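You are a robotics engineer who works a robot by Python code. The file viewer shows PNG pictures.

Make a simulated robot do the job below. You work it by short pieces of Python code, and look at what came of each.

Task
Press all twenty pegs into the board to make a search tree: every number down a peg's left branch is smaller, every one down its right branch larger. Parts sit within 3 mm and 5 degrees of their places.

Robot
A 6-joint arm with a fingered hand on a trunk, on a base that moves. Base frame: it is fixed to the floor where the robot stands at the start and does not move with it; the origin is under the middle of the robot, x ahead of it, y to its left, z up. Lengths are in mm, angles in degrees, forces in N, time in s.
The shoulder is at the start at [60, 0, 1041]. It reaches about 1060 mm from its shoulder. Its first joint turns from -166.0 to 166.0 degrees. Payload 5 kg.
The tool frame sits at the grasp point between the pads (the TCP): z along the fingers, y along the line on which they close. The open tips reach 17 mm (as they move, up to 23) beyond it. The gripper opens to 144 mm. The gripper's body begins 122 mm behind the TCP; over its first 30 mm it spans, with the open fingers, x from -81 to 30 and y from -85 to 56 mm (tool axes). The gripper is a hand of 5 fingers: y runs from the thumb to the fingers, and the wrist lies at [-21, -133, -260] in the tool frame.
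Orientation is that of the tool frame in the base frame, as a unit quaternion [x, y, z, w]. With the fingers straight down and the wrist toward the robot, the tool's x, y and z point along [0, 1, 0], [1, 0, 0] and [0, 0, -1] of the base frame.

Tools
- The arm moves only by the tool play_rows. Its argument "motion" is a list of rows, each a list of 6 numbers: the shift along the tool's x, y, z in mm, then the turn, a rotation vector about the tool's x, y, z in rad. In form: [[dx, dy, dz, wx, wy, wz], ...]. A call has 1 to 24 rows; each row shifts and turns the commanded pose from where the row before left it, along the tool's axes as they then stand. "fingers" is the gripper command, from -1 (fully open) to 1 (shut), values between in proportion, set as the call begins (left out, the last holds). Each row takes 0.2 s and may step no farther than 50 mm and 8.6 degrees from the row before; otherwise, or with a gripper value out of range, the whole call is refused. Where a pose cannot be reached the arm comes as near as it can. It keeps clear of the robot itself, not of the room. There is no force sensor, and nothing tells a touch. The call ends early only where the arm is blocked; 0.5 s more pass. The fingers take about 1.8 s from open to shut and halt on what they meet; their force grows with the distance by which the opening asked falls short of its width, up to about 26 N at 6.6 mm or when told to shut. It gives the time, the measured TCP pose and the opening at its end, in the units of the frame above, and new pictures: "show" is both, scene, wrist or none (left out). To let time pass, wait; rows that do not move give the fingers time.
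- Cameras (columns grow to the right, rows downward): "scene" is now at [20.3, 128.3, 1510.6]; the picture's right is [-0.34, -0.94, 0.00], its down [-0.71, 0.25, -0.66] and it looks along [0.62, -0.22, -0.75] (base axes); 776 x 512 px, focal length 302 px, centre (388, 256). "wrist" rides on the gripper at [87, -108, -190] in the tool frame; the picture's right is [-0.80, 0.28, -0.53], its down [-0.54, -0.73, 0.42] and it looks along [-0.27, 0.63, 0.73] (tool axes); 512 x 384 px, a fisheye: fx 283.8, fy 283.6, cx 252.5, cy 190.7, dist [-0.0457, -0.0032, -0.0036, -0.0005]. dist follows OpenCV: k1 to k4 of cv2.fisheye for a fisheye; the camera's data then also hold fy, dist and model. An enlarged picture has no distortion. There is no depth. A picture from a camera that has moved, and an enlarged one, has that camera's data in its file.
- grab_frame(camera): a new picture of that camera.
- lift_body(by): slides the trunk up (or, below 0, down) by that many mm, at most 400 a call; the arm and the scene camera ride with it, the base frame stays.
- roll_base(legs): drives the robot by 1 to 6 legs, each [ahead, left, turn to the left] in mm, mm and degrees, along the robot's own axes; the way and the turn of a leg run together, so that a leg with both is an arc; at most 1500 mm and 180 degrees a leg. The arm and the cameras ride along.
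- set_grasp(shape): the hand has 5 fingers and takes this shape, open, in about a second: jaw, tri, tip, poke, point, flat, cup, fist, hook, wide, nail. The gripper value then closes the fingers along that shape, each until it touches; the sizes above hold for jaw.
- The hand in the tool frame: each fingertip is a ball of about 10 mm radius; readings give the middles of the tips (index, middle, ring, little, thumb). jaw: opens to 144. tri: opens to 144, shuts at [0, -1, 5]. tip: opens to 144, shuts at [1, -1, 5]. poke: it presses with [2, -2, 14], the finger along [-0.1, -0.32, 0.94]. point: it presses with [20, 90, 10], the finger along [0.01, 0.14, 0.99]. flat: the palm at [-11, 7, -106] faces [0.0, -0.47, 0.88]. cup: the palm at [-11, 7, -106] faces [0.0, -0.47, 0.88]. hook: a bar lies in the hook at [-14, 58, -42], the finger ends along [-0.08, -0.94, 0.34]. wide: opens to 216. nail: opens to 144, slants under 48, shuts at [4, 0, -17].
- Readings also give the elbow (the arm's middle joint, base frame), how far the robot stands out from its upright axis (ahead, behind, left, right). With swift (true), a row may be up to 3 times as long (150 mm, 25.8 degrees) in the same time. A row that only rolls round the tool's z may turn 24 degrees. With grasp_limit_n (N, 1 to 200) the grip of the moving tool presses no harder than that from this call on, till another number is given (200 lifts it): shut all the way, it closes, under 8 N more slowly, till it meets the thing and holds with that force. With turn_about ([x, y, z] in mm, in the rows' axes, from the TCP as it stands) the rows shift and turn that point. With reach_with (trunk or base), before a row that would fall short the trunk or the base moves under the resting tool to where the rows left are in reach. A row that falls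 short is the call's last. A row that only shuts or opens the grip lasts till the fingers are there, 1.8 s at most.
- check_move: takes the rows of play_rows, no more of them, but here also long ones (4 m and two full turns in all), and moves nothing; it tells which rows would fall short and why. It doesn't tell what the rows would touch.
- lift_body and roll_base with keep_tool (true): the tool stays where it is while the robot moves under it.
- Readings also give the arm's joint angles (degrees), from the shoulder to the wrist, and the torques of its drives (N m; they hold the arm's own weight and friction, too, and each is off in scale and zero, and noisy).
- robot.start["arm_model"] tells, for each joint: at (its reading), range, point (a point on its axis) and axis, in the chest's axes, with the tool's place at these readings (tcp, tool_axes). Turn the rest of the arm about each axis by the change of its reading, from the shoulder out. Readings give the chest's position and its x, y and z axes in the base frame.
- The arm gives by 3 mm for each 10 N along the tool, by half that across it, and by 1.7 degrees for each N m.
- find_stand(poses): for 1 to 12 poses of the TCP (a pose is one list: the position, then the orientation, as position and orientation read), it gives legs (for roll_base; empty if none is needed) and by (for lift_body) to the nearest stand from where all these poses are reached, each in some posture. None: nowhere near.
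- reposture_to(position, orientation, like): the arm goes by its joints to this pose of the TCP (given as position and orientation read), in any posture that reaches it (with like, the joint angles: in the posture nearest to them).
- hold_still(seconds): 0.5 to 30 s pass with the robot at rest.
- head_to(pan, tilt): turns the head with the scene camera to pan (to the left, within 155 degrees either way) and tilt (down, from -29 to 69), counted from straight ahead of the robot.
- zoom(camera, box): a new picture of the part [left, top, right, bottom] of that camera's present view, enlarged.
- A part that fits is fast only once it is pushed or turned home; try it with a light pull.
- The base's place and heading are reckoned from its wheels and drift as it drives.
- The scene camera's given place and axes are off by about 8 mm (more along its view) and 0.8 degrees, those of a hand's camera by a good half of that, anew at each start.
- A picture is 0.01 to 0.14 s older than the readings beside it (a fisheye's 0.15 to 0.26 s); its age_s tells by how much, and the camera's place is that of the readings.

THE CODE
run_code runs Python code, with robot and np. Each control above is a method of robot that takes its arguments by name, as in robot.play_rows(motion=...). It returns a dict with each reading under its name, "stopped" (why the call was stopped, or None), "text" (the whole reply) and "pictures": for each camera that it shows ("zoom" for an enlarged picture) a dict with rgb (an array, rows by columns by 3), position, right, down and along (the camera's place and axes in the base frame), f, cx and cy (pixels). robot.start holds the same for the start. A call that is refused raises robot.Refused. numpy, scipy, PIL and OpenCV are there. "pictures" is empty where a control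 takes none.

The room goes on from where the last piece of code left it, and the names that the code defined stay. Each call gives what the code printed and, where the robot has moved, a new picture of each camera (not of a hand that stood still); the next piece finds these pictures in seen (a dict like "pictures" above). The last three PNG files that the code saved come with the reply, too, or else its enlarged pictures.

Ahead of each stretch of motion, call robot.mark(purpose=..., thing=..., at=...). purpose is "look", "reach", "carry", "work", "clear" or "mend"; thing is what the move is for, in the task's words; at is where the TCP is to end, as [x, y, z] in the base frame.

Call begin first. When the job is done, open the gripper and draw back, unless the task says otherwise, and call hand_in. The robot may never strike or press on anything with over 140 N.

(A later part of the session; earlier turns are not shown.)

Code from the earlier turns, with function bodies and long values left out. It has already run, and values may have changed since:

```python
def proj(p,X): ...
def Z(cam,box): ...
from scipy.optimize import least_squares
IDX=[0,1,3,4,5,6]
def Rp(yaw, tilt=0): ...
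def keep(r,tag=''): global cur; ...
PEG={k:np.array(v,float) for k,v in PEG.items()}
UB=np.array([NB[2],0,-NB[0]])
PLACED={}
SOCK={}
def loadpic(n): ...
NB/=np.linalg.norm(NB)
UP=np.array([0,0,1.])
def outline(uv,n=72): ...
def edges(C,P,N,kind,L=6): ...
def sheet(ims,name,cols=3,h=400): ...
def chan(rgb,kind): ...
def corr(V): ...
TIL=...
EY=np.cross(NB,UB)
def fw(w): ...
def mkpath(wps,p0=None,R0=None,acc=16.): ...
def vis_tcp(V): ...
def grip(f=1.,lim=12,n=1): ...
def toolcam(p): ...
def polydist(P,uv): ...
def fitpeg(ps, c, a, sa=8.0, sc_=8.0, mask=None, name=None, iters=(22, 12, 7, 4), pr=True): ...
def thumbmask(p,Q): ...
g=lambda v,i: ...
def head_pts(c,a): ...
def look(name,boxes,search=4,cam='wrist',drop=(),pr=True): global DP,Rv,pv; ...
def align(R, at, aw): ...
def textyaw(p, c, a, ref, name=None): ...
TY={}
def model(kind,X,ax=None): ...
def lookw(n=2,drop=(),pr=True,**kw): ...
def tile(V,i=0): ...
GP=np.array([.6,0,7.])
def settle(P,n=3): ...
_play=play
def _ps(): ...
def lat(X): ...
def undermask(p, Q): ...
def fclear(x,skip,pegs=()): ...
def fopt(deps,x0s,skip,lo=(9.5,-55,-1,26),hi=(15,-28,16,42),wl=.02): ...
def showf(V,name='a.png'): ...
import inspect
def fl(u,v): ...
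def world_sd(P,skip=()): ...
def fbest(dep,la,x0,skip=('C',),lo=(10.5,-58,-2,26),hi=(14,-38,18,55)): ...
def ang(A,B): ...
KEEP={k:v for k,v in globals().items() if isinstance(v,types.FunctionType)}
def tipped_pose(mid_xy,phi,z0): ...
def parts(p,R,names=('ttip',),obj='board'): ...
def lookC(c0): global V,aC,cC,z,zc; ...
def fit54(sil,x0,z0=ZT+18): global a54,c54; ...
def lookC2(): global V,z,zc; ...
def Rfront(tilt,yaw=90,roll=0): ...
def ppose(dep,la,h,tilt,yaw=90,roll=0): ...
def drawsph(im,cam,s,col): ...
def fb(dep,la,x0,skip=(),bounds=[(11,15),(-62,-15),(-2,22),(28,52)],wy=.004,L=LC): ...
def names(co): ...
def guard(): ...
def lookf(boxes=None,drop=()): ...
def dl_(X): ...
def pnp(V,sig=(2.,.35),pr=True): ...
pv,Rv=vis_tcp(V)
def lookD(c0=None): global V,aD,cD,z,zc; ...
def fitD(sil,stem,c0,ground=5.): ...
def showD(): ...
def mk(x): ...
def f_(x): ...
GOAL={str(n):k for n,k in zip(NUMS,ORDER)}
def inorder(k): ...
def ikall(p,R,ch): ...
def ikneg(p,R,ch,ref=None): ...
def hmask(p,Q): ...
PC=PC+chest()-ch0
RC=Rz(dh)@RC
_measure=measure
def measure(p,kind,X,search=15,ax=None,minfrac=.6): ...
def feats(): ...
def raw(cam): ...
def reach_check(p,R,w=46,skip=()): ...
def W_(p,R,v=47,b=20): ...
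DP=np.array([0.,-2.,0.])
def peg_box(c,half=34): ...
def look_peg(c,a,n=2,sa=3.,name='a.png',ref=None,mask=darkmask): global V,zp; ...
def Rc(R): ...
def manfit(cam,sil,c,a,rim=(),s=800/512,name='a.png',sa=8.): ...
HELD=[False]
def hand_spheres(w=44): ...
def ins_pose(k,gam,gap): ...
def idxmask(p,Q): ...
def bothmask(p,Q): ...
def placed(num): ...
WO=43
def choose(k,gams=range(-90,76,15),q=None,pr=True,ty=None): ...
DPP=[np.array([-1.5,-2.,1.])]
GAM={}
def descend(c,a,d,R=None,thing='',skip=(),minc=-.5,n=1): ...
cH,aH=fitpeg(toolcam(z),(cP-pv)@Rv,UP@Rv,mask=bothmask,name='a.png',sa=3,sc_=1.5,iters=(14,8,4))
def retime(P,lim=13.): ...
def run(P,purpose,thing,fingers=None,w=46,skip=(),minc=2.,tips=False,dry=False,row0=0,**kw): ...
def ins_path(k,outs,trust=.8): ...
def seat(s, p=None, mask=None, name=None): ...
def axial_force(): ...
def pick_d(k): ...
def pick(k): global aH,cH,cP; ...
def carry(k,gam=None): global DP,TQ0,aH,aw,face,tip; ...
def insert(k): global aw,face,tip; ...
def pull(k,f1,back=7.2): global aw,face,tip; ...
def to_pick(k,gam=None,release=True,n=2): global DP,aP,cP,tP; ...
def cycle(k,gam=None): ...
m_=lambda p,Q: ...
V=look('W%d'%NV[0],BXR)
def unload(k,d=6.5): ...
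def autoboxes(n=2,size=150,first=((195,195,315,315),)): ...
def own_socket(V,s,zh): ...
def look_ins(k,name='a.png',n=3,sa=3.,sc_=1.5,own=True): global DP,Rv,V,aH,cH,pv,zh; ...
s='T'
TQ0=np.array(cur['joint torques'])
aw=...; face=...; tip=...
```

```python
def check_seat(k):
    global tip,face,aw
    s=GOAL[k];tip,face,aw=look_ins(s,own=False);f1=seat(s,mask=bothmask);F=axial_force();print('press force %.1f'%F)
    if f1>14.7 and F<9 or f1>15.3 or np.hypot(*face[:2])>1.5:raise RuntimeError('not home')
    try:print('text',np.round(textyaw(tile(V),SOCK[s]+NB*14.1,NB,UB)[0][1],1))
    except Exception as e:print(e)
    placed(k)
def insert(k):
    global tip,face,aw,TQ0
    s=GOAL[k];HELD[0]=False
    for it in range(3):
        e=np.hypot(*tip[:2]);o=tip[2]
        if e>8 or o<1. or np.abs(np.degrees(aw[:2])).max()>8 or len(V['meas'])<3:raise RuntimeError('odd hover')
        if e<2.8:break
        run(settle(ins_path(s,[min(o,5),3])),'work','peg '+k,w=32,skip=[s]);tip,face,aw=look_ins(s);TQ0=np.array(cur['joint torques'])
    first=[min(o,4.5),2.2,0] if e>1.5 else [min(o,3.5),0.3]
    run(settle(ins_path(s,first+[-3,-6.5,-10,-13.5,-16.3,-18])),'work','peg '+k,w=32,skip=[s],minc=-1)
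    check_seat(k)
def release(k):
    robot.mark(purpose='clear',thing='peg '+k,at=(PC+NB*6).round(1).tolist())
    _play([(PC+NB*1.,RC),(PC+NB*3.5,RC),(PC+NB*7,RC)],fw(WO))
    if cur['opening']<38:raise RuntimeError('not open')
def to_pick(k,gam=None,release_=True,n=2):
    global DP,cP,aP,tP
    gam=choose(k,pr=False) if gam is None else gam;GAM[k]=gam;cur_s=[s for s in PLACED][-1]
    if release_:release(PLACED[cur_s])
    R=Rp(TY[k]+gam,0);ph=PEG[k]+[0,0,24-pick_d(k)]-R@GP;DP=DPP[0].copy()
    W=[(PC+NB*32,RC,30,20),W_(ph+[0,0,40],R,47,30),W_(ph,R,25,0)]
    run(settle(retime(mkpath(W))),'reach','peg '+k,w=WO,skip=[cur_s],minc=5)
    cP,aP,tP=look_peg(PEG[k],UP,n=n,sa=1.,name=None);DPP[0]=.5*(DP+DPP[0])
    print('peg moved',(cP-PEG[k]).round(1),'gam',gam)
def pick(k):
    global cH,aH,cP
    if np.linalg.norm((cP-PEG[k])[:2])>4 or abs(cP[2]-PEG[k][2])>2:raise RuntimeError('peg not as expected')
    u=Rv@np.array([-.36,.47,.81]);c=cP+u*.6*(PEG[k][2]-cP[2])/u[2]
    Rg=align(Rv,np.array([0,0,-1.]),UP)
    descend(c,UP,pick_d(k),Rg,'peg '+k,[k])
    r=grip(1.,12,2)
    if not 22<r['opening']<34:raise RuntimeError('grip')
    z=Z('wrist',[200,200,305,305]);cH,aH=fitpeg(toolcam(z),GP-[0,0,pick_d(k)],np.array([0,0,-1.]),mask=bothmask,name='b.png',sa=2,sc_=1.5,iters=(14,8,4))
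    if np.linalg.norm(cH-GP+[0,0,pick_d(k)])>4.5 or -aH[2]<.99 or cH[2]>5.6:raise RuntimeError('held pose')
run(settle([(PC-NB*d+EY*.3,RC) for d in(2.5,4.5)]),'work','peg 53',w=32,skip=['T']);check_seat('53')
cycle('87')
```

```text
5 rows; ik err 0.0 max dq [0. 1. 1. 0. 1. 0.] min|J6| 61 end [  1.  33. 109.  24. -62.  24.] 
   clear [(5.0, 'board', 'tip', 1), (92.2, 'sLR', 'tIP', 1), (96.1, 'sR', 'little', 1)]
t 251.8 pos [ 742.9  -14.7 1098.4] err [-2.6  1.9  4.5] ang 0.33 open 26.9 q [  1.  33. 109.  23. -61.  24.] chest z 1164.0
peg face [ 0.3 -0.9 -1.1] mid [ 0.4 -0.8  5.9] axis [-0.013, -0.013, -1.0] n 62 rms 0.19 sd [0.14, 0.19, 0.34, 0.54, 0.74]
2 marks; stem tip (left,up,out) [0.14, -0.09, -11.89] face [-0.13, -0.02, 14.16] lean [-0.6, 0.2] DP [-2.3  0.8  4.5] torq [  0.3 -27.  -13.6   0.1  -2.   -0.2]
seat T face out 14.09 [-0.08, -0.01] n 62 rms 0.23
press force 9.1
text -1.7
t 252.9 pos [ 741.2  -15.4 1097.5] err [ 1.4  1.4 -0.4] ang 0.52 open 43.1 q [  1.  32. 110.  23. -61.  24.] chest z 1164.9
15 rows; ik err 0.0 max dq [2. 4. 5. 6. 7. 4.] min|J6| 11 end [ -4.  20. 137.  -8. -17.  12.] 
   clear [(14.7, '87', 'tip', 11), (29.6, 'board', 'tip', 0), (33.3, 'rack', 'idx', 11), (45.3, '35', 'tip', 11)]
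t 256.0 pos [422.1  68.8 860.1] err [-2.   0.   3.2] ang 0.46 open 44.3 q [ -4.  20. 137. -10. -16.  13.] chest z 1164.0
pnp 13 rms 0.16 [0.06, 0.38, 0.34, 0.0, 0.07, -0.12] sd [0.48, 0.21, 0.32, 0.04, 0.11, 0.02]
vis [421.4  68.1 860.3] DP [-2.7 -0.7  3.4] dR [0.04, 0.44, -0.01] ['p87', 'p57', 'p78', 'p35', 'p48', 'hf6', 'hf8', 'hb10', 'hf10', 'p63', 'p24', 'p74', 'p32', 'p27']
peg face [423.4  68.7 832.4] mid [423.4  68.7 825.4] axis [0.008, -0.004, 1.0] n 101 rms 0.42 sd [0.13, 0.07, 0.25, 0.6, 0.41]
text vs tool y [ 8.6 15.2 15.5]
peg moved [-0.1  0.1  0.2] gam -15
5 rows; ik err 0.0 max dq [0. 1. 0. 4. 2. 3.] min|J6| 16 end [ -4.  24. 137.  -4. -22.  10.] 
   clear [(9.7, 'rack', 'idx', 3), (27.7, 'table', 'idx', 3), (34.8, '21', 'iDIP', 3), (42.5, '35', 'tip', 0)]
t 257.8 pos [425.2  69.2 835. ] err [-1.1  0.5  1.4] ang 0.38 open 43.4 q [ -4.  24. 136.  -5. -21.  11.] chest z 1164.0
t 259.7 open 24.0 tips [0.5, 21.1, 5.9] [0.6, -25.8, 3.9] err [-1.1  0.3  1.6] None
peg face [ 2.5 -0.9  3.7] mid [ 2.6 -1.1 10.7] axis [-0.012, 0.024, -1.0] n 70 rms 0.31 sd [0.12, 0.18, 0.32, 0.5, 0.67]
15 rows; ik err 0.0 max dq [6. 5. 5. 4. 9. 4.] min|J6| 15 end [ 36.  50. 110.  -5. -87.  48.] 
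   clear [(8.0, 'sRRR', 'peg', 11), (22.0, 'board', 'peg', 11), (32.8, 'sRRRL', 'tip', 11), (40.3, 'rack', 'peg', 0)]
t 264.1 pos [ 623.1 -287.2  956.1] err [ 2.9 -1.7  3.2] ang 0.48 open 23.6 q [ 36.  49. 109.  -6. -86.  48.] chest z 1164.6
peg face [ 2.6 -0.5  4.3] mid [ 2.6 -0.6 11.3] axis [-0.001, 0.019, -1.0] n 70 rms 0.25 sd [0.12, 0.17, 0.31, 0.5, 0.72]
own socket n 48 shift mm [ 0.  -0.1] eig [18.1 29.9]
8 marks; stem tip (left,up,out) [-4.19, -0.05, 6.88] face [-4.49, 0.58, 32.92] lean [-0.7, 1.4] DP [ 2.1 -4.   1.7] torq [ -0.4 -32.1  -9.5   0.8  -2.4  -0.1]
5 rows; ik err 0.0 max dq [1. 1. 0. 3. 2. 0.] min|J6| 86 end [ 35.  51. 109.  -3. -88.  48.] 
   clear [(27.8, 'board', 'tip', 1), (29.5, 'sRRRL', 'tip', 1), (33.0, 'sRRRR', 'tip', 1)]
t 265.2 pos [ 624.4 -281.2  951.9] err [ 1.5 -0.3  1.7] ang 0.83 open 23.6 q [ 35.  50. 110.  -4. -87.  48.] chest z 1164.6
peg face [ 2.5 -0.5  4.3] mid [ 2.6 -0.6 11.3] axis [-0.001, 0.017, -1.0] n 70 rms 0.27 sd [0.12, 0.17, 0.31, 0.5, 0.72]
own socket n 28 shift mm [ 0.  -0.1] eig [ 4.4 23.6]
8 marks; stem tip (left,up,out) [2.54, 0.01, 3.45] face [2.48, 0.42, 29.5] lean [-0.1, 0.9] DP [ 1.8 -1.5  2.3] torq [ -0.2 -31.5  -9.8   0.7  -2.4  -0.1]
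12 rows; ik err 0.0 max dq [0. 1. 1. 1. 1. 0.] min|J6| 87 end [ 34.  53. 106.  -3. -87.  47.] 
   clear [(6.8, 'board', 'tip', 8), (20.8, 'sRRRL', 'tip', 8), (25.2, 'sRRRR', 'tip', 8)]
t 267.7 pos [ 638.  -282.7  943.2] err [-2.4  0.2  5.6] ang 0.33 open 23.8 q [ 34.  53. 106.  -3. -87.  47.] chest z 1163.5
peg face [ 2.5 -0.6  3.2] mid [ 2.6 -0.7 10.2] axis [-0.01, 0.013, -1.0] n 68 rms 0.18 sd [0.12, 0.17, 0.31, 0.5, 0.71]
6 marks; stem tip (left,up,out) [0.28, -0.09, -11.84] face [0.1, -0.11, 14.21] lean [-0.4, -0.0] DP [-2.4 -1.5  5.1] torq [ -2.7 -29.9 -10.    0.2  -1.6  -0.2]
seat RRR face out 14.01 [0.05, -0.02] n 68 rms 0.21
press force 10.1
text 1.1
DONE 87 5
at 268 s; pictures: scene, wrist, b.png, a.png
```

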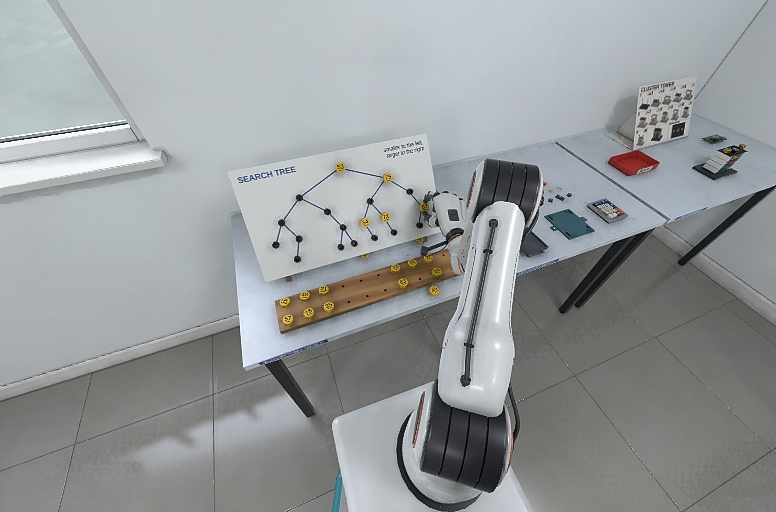

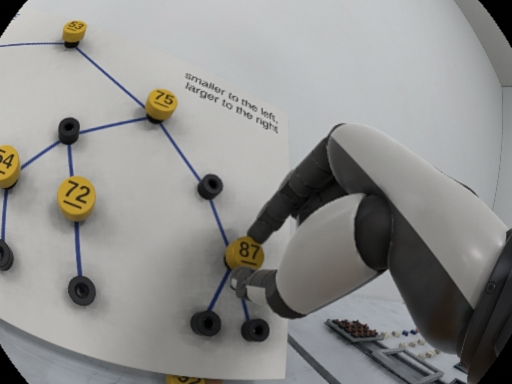

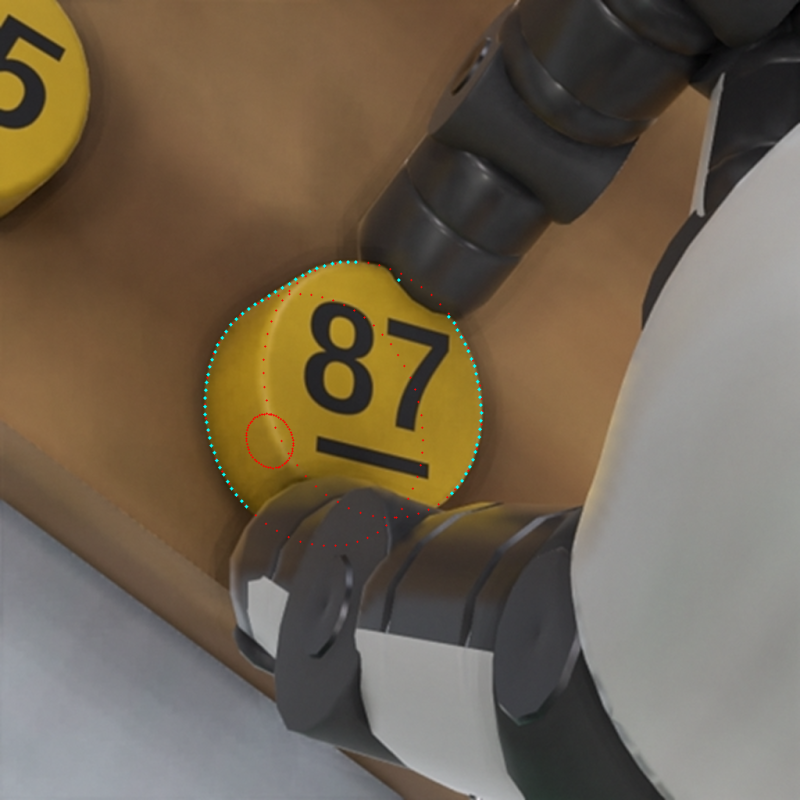

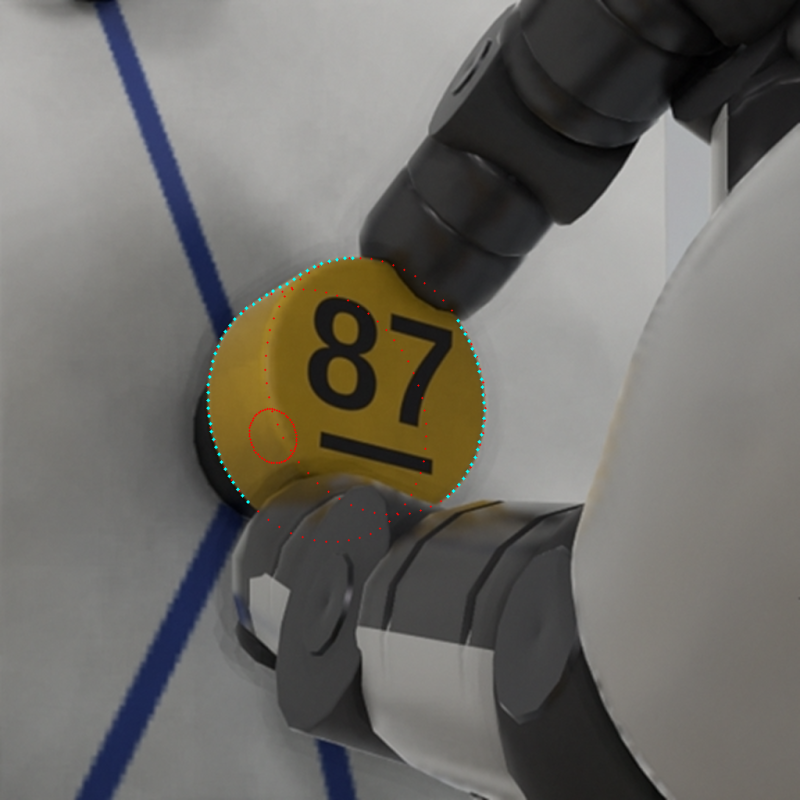

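```python
exec(inspect.getsource(choose).replace('6*max(0,26+qa[5])','7*max(0,33+qa[5])'))
import io,contextlib
def quiet(fn,*a,**k):
    buf=io.StringIO()
    try:
        with contextlib.redirect_stdout(buf):fn(*a,**k)
    except Exception as e:
        print(buf.getvalue()[-3500:]);raise
    for l in buf.getvalue().splitlines():
        if any(t in l for t in('marks;','seat ','force','text ','DONE','peg moved','open ','clear [','STOP')) and not (l.startswith('t ') and 'pos' in l):print(l[:170])
def insert(k):
    global tip,face,aw,TQ0
    s=GOAL[k];HELD[0]=False
    for it in range(3):
        e=np.hypot(*tip[:2]);o=tip[2]
        if e>8 or o<1. or np.abs(np.degrees(aw[:2])).max()>8 or len(V['meas'])<3:raise RuntimeError('odd hover')
        if e<2.6:break
        sh=.18*(EY*tip[0]+UB*tip[1])
        run(settle([(p+sh,R) for p,R in ins_path(s,[min(o,5),3])]),'work','peg '+k,w=32,skip=[s]);tip,face,aw=look_ins(s);TQ0=np.array(cur['joint torques'])
    first=[min(o,4.5),2.2,0] if e>1.5 else [min(o,3.5),0.3];sh=.12*(EY*tip[0]+UB*tip[1])
    run(settle([(p+sh,R) for p,R in ins_path(s,first+[-3,-6.5,-10,-13.5,-16.5,-18.5])]),'work','peg '+k,w=32,skip=[s],minc=-1)
    check_seat(k)
quiet(cycle,'63');quiet(cycle,'45')
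```

```text
clear [(14.7, '63', 'tip', 12), (25.3, '74', 'tip', 12), (28.2, 'sRRRL', 'tip', 0), (32.6, 'board', 'tip', 0)]
text vs tool y [  8.6 -30.1  15.4]
peg moved [0.  0.1 0. ] gam 30
   clear [(9.6, 'rack', 'idx', 3), (14.9, '74', 'iDIP', 3), (27.6, 'table', 'idx', 3)]
t 275.2 open 27.0 tips [-0.2, 21.6, 4.5] [-0.7, -24.3, 4.4] err [ 0.6 -0.5  4.7] None
   clear [(8.0, 'sRL', 'peg', 9), (22.0, 'board', 'peg', 9), (24.0, 'sRLR', 'tip', 9), (41.2, '74', 'peg', 0)]
12 marks; stem tip (left,up,out) [1.26, -1.28, 10.3] face [1.3, -0.99, 36.35] lean [0.1, 0.6] DP [-1.1 -0.8  2.5] torq [ -0.3 -29.4 -10.4   1.4  -2.1   0. ]
   clear [(7.4, 'board', 'tip', 8), (15.8, 'sRLR', 'thumb', 8), (39.0, 'sRLL', 'tip', 5)]
11 marks; stem tip (left,up,out) [0.29, -0.11, -12.07] face [0.1, 0.02, 13.98] lean [-0.4, 0.3] DP [-4.8 -0.8  5.7] torq [ -1.9 -26.8 -11.6   1.6  -0.7  -0.2]
seat RL face out 13.94 [0.15, 0.01] n 67 rms 0.27
press force 13.5
text 1.3
DONE 63 6
   clear [(11.8, '45', 'tip', 12), (18.1, 'sRLR', 'tip', 0), (31.0, 'board', 'tip', 0), (35.8, 'rack', 'idx', 12)]
text vs tool y [  8.6 -60.4  15.5]
peg moved [-0.3 -0.3  0.7] gam 60
   clear [(17.8, 'table', 'idx', 3), (22.8, 'rack', 'idx', 3), (38.8, '24', 'tip', 0)]
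t 288.5 open 28.6 tips [1.1, 23.0, 4.5] [0.1, -22.8, 3.7] err [ 1.4 -0.7  5.3] None
   clear [(8.0, 'sLRR', 'peg', 10), (22.1, 'board', 'peg', 10), (27.9, 'sRLL', 'tip', 10), (37.5, 'rack', 'peg', 0)]
10 marks; stem tip (left,up,out) [-1.53, -2.19, 8.71] face [-0.17, -1.19, 34.71] lean [3.0, 2.2] DP [-0.8 -1.6  1.4] torq [  0.2 -27.2  -9.6   1.2  -2.1   0.1]
   clear [(24.4, 'board', 'tip', 1), (26.0, 'sRLL', 'tip', 1), (33.2, 'sLRRR', 'tip', 1)]
10 marks; stem tip (left,up,out) [-1.42, 0.02, 2.81] face [-0.77, 0.21, 28.85] lean [1.4, 0.4] DP [-0.3 -2.3  1.8] torq [ -0.2 -28.7  -9.    1.3  -2.2   0.1]
   clear [(2.8, 'board', 'tip', 7), (17.4, 'sRLL', 'tIP', 7), (27.6, 'sLRRR', 'tip', 7)]
9 marks; stem tip (left,up,out) [0.17, -0.05, -12.11] face [0.27, -0.01, 13.94] lean [0.2, 0.1] DP [-4.8 -2.1  4.3] torq [ -2.1 -26.6 -11.5   1.7  -1.3  -0. ]
seat LRR face out 13.93 [0.24, -0.02] n 62 rms 0.35
press force 7.4
text -0.6
DONE 45 7
at 296 s; pictures: scene, wrist, b.png, a.png
```

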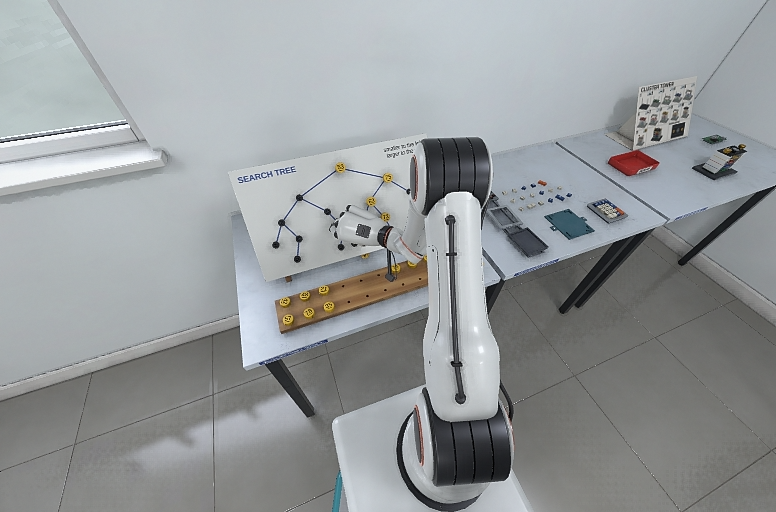

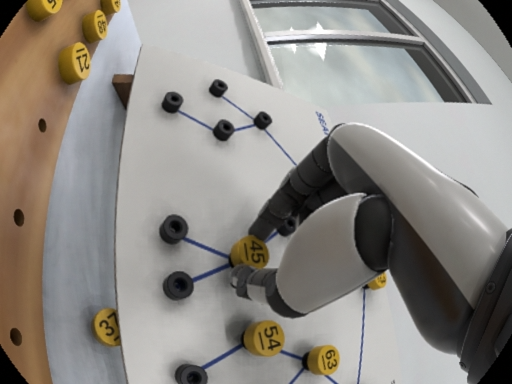

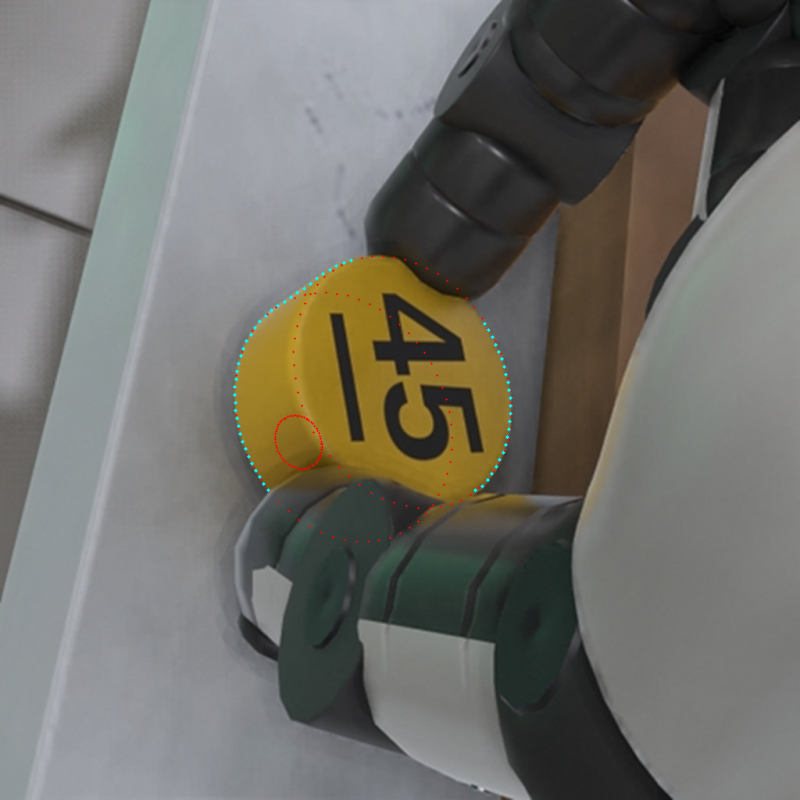

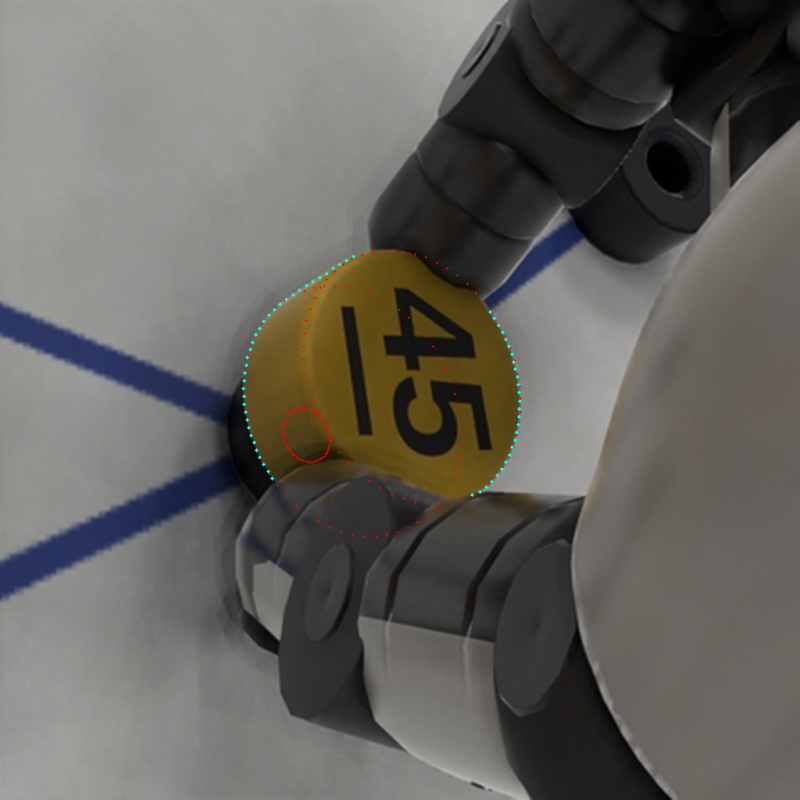

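```python
quiet(cycle,'32');quiet(cycle,'24');quiet(cycle,'27')
```

```text
t 297.2 pos [627.9  20.5 941.5] err [-0.9  1.   1.6] ang 0.42 open 43.0 q [ 15.  41. 114. -37. -77.  -4.] chest z 1164.4
15 rows; ik err 0.0 max dq [ 2.  3.  5. 11.  6. 12.] min|J6| 57 end [  31.   43.   94. -114.  -61.   75.] 
   clear [(14.7, '32', 'tip', 11), (21.9, '27', 'tip', 11), (22.0, 'sRLL', 'tip', 0), (24.6, '74', 'tip', 11)]
t 300.3 pos [ 500.  -184.7  859.5] err [ 1.3 -5.1  2. ] ang 0.60 open 46.2 q [  31.   44.   93. -115.  -62.   77.] chest z 1164.1
pnp 18 rms 0.25 [-0.52, -0.66, 0.08, 0.07, -0.03, 0.03] sd [0.19, 0.15, 0.29, 0.03, 0.04, 0.02]
vis [ 499.7 -184.9  859.8] DP [ 1.  -5.3  2.2] dR [0.1, 0.54, 0.01] ['p32', 'hb4', 'hb5', 'hf5', 'hb6', 'hf6', 'hf7', 'p74', 'sLLL', 'sLL', 'sLLR', 'sLLRL', 'sL', 'sLR', 'sLRRL', 'sLRRR', 'qRLL', 'qLRR']
peg face [ 498.1 -181.4  832.3] mid [ 498.1 -181.4  825.3] axis [0.004, 0.004, 1.0] n 98 rms 0.20 sd [0.13, 0.05, 0.23, 0.58, 0.42]
text vs tool y [  8.7 -45.2  15.5]
peg moved [ 0.1  0.1 -0.1] gam 45
4 rows; ik err 0.0 max dq [0. 1. 1. 1. 2. 3.] min|J6| 59 end [  31.   46.   94. -113.  -59.   72.] 
   clear [(9.6, 'rack', 'idx', 2), (13.4, '27', 'tip', 2), (14.1, '74', 'iDIP', 2)]
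t 301.4 pos [ 497.4 -177.2  837.7] err [-0.2 -0.8  2.9] ang 0.67 open 46.2 q [  31.   45.   94. -113.  -59.   73.] chest z 1164.1
t 303.3 open 27.3 tips [0.6, 22.3, 4.7] [-0.4, -23.7, 4.6] err [-0.1 -0.8  2.8] None
peg face [-2.  -0.3  4.6] mid [-2.  -0.3 11.6] axis [-0.012, 0.007, -1.0] n 66 rms 0.38 sd [0.15, 0.21, 0.37, 0.55, 0.67]
16 rows; ik err 0.0 max dq [ 5.  4.  7. 12.  7. 12.] min|J6| 51 end [ -8.  38. 125.   1. -80.  -7.] 
   clear [(8.0, 'sLLR', 'peg', 12), (22.0, 'board', 'peg', 12), (32.7, '74', 'peg', 0), (38.0, 'rack', 'peg', 0)]
t 307.3 pos [602.9 171.6 957.4] err [-1.7  0.6  5.1] ang 0.88 open 26.1 q [ -7.  37. 125.  -1. -78.  -6.] chest z 1164.7
peg face [-1.6  0.1  5. ] mid [-1.5  0.2 12. ] axis [-0.014, -0.015, -1.0] n 66 rms 0.33 sd [0.14, 0.21, 0.36, 0.58, 0.71]
own socket n 60 shift mm [ 0. -0.] eig [27.3 32.7]
5 marks; stem tip (left,up,out) [1.8, 2.18, 10.97] face [1.09, 2.4, 37.01] lean [-1.6, 0.5] DP [-1.6 -1.   5.7] torq [  0.  -27.   -9.4   0.4  -2.5   0.1]
5 rows; ik err 0.0 max dq [1. 1. 0. 4. 1. 2.] min|J6| 78 end [ -8.  38. 124.   3. -79.  -9.] 
   clear [(29.4, 'board', 'tip', 1), (37.0, 'sLL', 'nail', 1), (43.8, 'sLLL', 'tip', 1)]
t 308.4 pos [608.3 169.8 948.5] err [-1.8 -0.8  2.4] ang 0.37 open 26.1 q [ -8.  38. 124.   3. -78.  -9.] chest z 1164.7
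peg face [-1.6  0.1  4.9] mid [-1.5  0.2 11.9] axis [-0.013, -0.016, -1.0] n 66 rms 0.32 sd [0.14, 0.2, 0.36, 0.58, 0.72]
own socket n 42 shift mm [-0.  -0.1] eig [11.7 30.3]
5 marks; stem tip (left,up,out) [-0.05, -1.79, 0.95] face [0.14, -1.74, 27.0] lean [0.4, 0.1] DP [-1.1 -1.2  2.7] torq [ -0.1 -28.1  -9.2   0.4  -2.6   0.1]

Traceback (most recent call last):
  File "code190", line 1, in <module>
    quiet(cycle,'32');quiet(cycle,'24');quiet(cycle,'27')
    ~~~~~^^^^^^^^^^^^
  File "code189", line 6, in quiet
    with contextlib.redirect_stdout(buf):fn(*a,**k)
                                         ~~^^^^^^^^
  File "code181", line 61, in cycle
    to_pick(k,gam);pick(k);carry(k);insert(k);print('DONE',k,len(PLACED))
                                    ~~~~~~^^^
  File "code189", line 16, in insert
    if e>8 or o<1. or np.abs(np.degrees(aw[:2])).max()>8 or len(V['meas'])<3:raise RuntimeError('odd hover')
                                                                             ^^^^^^^^^^^^^^^^^^^^^^^^^^^^^^^
RuntimeError: odd hover
at 308 s; pictures: scene, wrist, b.png, a.png
```

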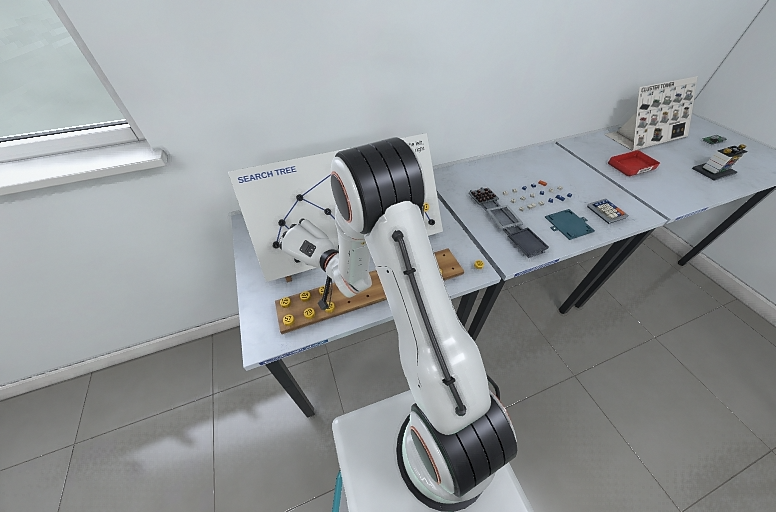

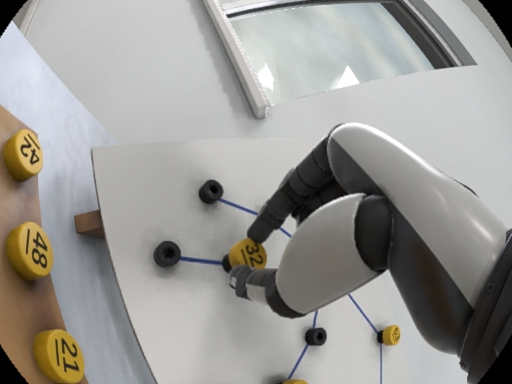

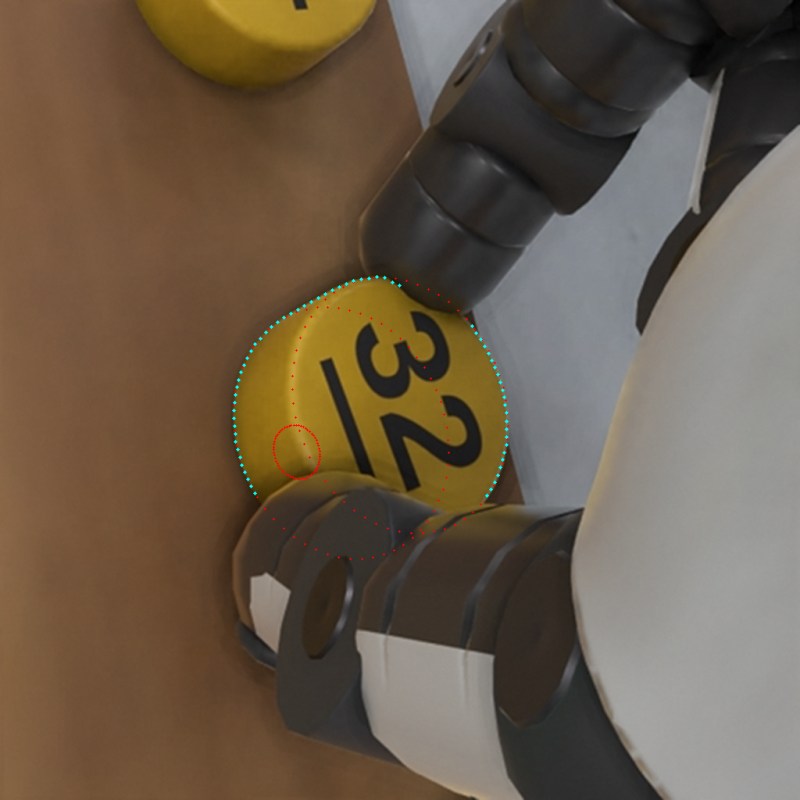

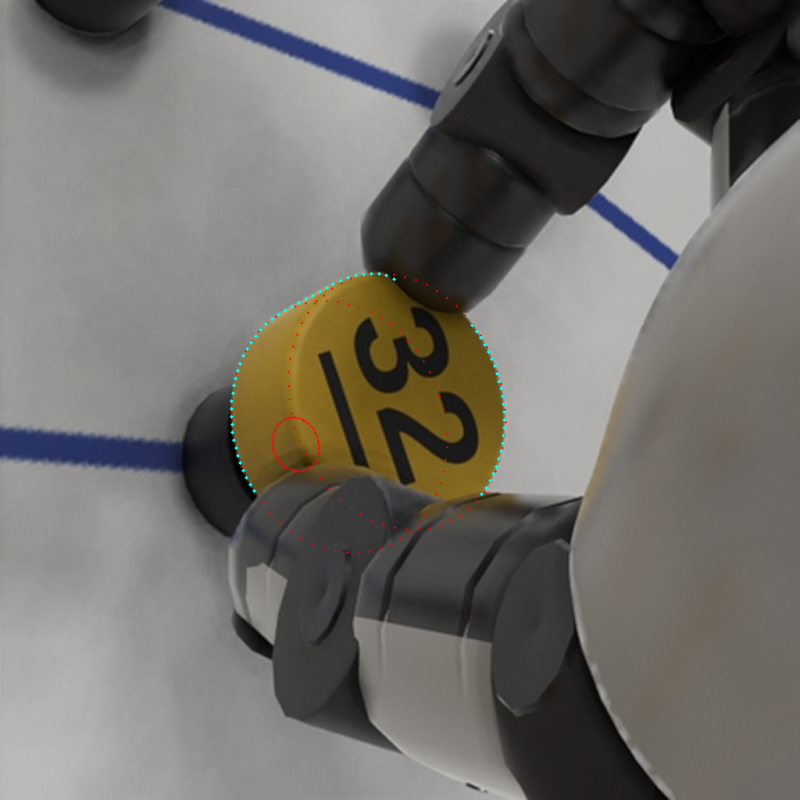

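```python
import inspect
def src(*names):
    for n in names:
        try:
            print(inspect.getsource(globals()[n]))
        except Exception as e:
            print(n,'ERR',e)
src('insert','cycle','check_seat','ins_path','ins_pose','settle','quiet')
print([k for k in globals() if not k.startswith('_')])
```

```text
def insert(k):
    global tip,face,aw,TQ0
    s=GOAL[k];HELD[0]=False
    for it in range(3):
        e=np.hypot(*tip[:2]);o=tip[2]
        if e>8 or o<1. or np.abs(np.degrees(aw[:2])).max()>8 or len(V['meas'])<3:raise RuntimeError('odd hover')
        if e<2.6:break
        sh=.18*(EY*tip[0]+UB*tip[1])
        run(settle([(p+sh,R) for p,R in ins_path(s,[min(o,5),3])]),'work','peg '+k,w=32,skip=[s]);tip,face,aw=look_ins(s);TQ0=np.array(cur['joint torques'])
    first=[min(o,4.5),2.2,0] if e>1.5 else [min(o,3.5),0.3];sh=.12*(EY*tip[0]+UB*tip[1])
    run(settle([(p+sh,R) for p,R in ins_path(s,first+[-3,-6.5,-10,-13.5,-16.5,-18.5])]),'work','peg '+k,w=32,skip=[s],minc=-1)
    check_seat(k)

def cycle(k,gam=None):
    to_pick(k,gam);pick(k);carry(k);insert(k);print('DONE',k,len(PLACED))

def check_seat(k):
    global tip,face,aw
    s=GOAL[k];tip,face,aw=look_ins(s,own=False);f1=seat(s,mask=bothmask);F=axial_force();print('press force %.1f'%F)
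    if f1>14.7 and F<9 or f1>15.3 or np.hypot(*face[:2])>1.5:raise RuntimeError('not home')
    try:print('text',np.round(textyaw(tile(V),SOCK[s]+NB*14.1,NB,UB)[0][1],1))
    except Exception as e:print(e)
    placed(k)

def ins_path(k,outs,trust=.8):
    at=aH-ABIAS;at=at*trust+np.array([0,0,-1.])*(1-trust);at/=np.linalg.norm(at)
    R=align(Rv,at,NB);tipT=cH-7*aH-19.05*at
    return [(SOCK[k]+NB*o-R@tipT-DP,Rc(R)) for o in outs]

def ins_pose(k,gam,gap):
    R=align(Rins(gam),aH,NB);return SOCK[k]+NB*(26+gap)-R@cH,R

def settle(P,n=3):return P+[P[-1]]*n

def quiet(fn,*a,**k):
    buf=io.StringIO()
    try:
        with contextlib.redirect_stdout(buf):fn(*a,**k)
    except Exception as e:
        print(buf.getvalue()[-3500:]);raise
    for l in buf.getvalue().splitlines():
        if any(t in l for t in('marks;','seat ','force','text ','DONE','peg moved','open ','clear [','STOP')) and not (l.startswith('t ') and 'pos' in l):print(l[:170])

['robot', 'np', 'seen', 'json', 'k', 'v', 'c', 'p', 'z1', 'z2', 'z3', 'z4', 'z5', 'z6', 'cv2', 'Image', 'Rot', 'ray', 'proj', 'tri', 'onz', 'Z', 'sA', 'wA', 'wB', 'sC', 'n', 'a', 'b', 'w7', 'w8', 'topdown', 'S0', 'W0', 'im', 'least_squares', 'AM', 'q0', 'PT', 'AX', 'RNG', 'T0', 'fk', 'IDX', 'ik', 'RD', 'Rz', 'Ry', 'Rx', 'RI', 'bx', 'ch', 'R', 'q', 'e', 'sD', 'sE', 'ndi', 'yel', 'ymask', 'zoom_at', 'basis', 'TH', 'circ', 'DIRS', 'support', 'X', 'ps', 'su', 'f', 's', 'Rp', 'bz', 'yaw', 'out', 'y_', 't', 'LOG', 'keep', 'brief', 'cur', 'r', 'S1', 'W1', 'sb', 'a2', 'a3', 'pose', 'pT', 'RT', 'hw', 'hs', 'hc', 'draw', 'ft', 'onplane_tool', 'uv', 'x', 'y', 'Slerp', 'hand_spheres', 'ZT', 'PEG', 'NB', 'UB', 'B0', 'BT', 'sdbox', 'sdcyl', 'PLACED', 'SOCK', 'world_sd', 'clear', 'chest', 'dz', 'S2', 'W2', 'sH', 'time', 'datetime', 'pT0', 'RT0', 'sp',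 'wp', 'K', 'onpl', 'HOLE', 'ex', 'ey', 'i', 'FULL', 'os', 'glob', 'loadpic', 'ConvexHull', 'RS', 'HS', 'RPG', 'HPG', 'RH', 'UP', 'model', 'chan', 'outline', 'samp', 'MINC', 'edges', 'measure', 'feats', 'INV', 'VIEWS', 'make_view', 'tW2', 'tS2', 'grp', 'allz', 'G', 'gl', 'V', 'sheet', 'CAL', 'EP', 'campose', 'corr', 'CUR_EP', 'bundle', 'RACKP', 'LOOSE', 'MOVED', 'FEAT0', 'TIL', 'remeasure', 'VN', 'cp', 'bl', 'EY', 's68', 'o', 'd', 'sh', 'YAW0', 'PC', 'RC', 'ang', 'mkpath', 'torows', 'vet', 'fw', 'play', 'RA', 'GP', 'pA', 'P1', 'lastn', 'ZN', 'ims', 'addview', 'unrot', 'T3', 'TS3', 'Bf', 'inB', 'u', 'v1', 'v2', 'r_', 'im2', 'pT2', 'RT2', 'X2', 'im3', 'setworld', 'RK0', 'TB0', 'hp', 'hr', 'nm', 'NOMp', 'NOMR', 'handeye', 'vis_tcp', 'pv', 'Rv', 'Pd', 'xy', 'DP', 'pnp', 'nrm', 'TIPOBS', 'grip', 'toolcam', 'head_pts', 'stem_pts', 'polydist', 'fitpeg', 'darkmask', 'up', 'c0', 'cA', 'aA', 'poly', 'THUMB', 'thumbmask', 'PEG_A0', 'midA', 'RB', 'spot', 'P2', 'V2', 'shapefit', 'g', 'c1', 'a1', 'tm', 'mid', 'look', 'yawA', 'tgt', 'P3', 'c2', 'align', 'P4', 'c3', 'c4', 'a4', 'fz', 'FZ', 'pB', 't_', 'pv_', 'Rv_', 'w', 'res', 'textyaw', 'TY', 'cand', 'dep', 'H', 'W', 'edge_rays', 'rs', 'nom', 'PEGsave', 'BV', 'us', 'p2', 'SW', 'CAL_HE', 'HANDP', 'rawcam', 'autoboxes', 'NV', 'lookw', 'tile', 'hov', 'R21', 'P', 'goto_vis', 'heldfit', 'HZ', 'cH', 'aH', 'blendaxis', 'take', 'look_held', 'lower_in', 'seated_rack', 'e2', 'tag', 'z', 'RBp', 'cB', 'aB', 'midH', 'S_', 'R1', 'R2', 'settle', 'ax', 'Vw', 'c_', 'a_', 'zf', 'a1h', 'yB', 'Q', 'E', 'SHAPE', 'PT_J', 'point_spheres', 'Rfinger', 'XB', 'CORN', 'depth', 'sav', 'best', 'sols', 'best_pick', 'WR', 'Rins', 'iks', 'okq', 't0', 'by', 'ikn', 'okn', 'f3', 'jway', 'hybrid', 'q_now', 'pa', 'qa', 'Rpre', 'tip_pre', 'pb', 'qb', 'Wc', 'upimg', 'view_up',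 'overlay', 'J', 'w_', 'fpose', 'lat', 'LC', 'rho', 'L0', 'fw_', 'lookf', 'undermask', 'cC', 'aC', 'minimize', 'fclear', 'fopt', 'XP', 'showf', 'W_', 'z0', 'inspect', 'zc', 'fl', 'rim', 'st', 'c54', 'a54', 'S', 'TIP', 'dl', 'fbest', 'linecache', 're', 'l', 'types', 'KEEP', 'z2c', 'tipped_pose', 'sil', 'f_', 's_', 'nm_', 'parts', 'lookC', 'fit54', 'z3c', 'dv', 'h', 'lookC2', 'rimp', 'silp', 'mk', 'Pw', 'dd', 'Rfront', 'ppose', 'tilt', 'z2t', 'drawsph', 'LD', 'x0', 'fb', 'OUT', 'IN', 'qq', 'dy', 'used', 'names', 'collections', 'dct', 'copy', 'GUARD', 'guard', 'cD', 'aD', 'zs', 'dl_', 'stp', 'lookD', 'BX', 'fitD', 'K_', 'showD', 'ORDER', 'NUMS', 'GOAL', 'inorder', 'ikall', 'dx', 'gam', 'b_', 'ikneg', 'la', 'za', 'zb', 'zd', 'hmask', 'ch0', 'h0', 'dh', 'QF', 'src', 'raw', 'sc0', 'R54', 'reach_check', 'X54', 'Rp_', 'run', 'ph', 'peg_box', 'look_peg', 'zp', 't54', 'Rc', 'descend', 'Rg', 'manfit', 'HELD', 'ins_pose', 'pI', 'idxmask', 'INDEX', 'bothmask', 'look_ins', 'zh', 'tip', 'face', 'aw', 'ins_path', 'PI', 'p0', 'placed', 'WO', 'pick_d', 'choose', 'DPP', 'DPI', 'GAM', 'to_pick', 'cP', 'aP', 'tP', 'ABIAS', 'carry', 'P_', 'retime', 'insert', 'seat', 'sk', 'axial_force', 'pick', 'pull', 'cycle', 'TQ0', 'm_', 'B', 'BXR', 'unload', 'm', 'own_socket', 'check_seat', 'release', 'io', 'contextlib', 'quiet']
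at 308 s; pictures: none, as the robot has not moved
```

```python
import linecache
def redefine(code):
    fn='<cell%d>'%len(linecache.cache);linecache.cache[fn]=(len(code),None,code.splitlines(True),fn);exec(compile(code,fn,'exec'),globals())
print(tip,face,np.degrees(aw[:2]))
sh=.12*(EY*tip[0]+UB*tip[1])
run(settle([(p+sh,R) for p,R in ins_path('LLR',[1.2,0,-3,-6.5,-10,-13.5,-16.5,-18.5])]),'work','peg 32',w=32,skip=['LLR'],minc=-1)
check_seat('32')
```

```text
[-0.  -1.8  0.9] [ 0.1 -1.7 27. ] [0.4 0.1]
11 rows; ik err 0.0 max dq [0. 1. 1. 0. 0. 0.] min|J6| 78 end [ -8.  42. 120.   2. -78.  -8.] 
   clear [(7.8, 'board', 'tip', 7), (23.5, 'sLL', 'iDIP', 7), (33.3, 'sLLL', 'iDIP', 7)]
t 310.7 pos [621.6 171.  942.1] err [-5.3 -0.   5.9] ang 0.54 open 27.0 q [ -8.  40. 121.   2. -77.  -8.] chest z 1164.4
peg face [-2.1 -0.4  3.4] mid [-2.  -0.3 10.4] axis [-0.009, -0.016, -1.0] n 64 rms 0.23 sd [0.15, 0.22, 0.38, 0.59, 0.73]
4 marks; stem tip (left,up,out) [0.06, -0.44, -11.75] face [0.22, -0.3, 14.3] lean [0.4, 0.3] DP [-5.5 -0.5  5.7] torq [  0.6 -26.7 -11.2   1.   -1.6  -0.1]
seat LLR face out 14.08 [0.2, -0.19] n 64 rms 0.43
press force 9.8
text 0.4
at 311 s; pictures: scene, wrist, a.png
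```

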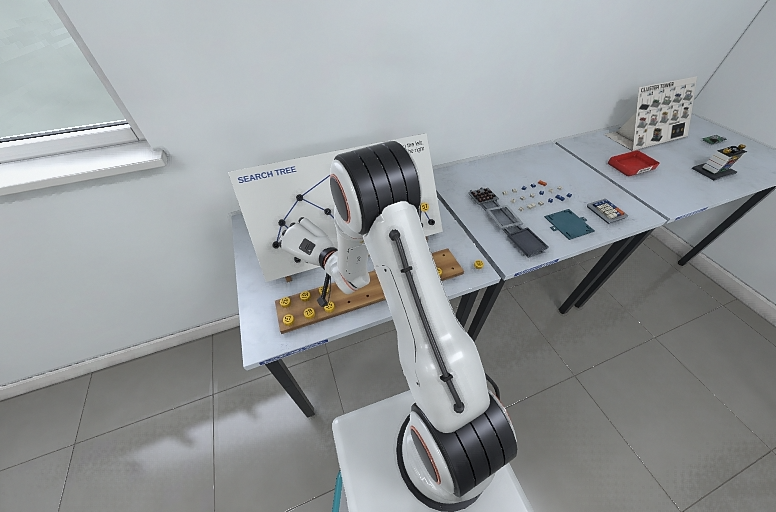

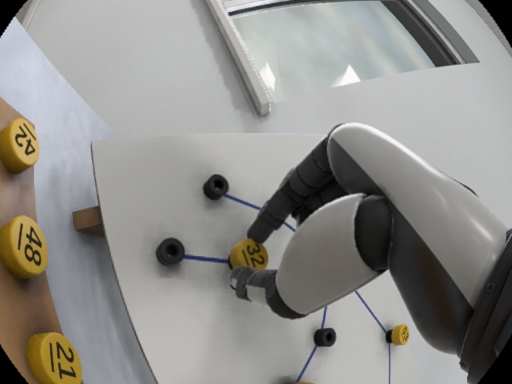

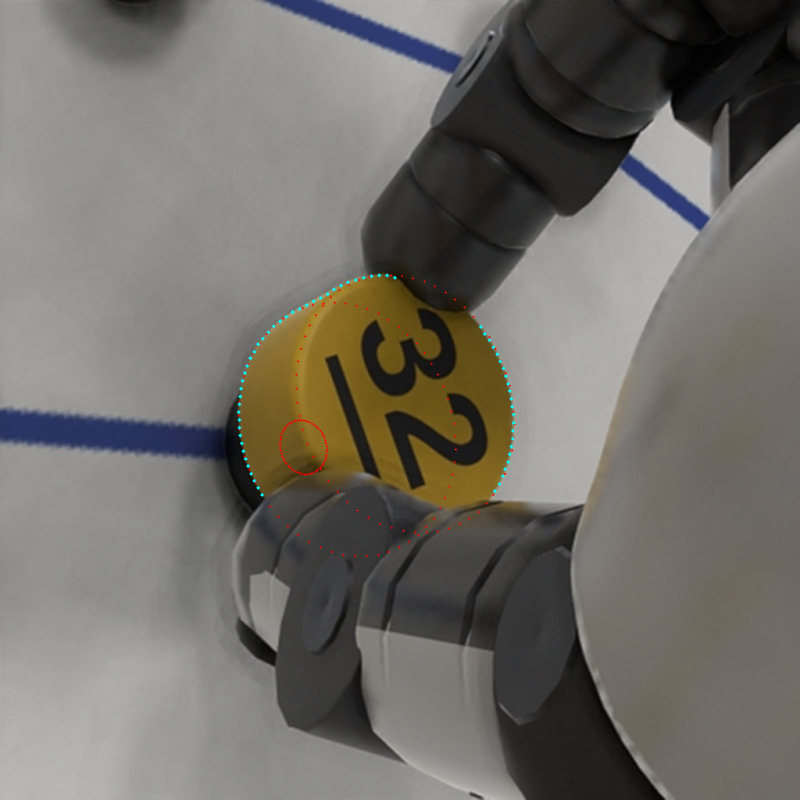

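```python
redefine('''
def insert(k):
    global tip,face,aw,TQ0
    s=GOAL[k];HELD[0]=False
    for it in range(3):
        e=np.hypot(*tip[:2]);o=tip[2]
        if e>8 or o<(1. if e>2.6 else -1) or np.abs(np.degrees(aw[:2])).max()>8 or len(V['meas'])<3:raise RuntimeError('odd hover')
        if e<2.6:break
        sh=.18*(EY*tip[0]+UB*tip[1])
        run(settle([(p+sh,R) for p,R in ins_path(s,[min(o,5.5),4])]),'work','peg '+k,w=32,skip=[s]);tip,face,aw=look_ins(s);TQ0=np.array(cur['joint torques'])
    first=[min(o,4.5),min(o,2.2),0] if e>1.5 else [min(o,3.5),0.3];sh=.12*(EY*tip[0]+UB*tip[1])
    run(settle([(p+sh,R) for p,R in ins_path(s,first+[-3,-6.5,-10,-13.5,-16.5,-18.5])]),'work','peg '+k,w=32,skip=[s],minc=-1)
    check_seat(k)
''')
if 'insert' in KEEP:KEEP['insert']=insert
print(PLACED,{k:v.round(0).tolist() for k,v in PEG.items()})
quiet(cycle,'24')
```

```text
{'RLL': '54', 'RLR': '72', 'R': '75', 'T': '53', 'RRR': '87', 'RL': '63', 'LRR': '45', 'LLR': '32'} {'57': [417.0, 258.0, 832.0], '78': [419.0, 195.0, 832.0], '35': [421.0, 132.0, 832.0], '24': [434.0, -247.0, 832.0], '74': [496.0, -118.0, 832.0], '27': [500.0, -244.0, 832.0], '83': [421.0, -405.0, 826.0], '21': [487.0, 134.0, 832.0], '42': [483.0, 260.0, 832.0], '48': [485.0, 197.0, 832.0]}
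   clear [(14.7, '24', 'tip', 18), (30.0, 'board', 'tip', 0), (33.3, 'rack', 'idx', 18), (33.6, 'sLL', 'nail', 0)]
text vs tool y [ 8.9 89.4 15.5]
peg moved [ 0.1 -0.   0. ] gam -90
   clear [(9.6, 'rack', 'idx', 3), (27.6, 'table', 'idx', 3), (40.1, '27', 'tip', 3)]
t 319.6 open 27.5 tips [0.4, 22.0, 4.1] [0.0, -23.5, 4.8] err [ 0.4 -2.5  2.2] None
   clear [(8.0, 'sLL', 'peg', 13), (22.0, 'board', 'peg', 13), (40.7, 'sLLR', 'tip', 13), (45.1, 'rack', 'peg', 0)]
19 marks; stem tip (left,up,out) [2.47, 0.41, 5.54] face [2.4, 0.37, 31.59] lean [-0.2, -0.1] DP [0.7 1.1 2. ] torq [ -0.1 -31.9 -11.4  -2.3  -2.4  -0.3]
   clear [(6.5, 'board', 'tip', 8), (34.7, 'sLLR', 'ring', 8), (38.6, 'sLLL', 'tip', 8)]
18 marks; stem tip (left,up,out) [0.53, 0.22, -11.37] face [0.22, -0.4, 14.67] lean [-0.7, -1.4] DP [-4.7  1.1  5.2] torq [  1.  -28.5 -11.1  -2.2  -1.4  -0.4]
seat LL face out 14.21 [0.05, -0.38] n 69 rms 0.51
press force 10.1
text -0.3
DONE 24 9
at 327 s; pictures: scene, wrist, b.png, a.png
```

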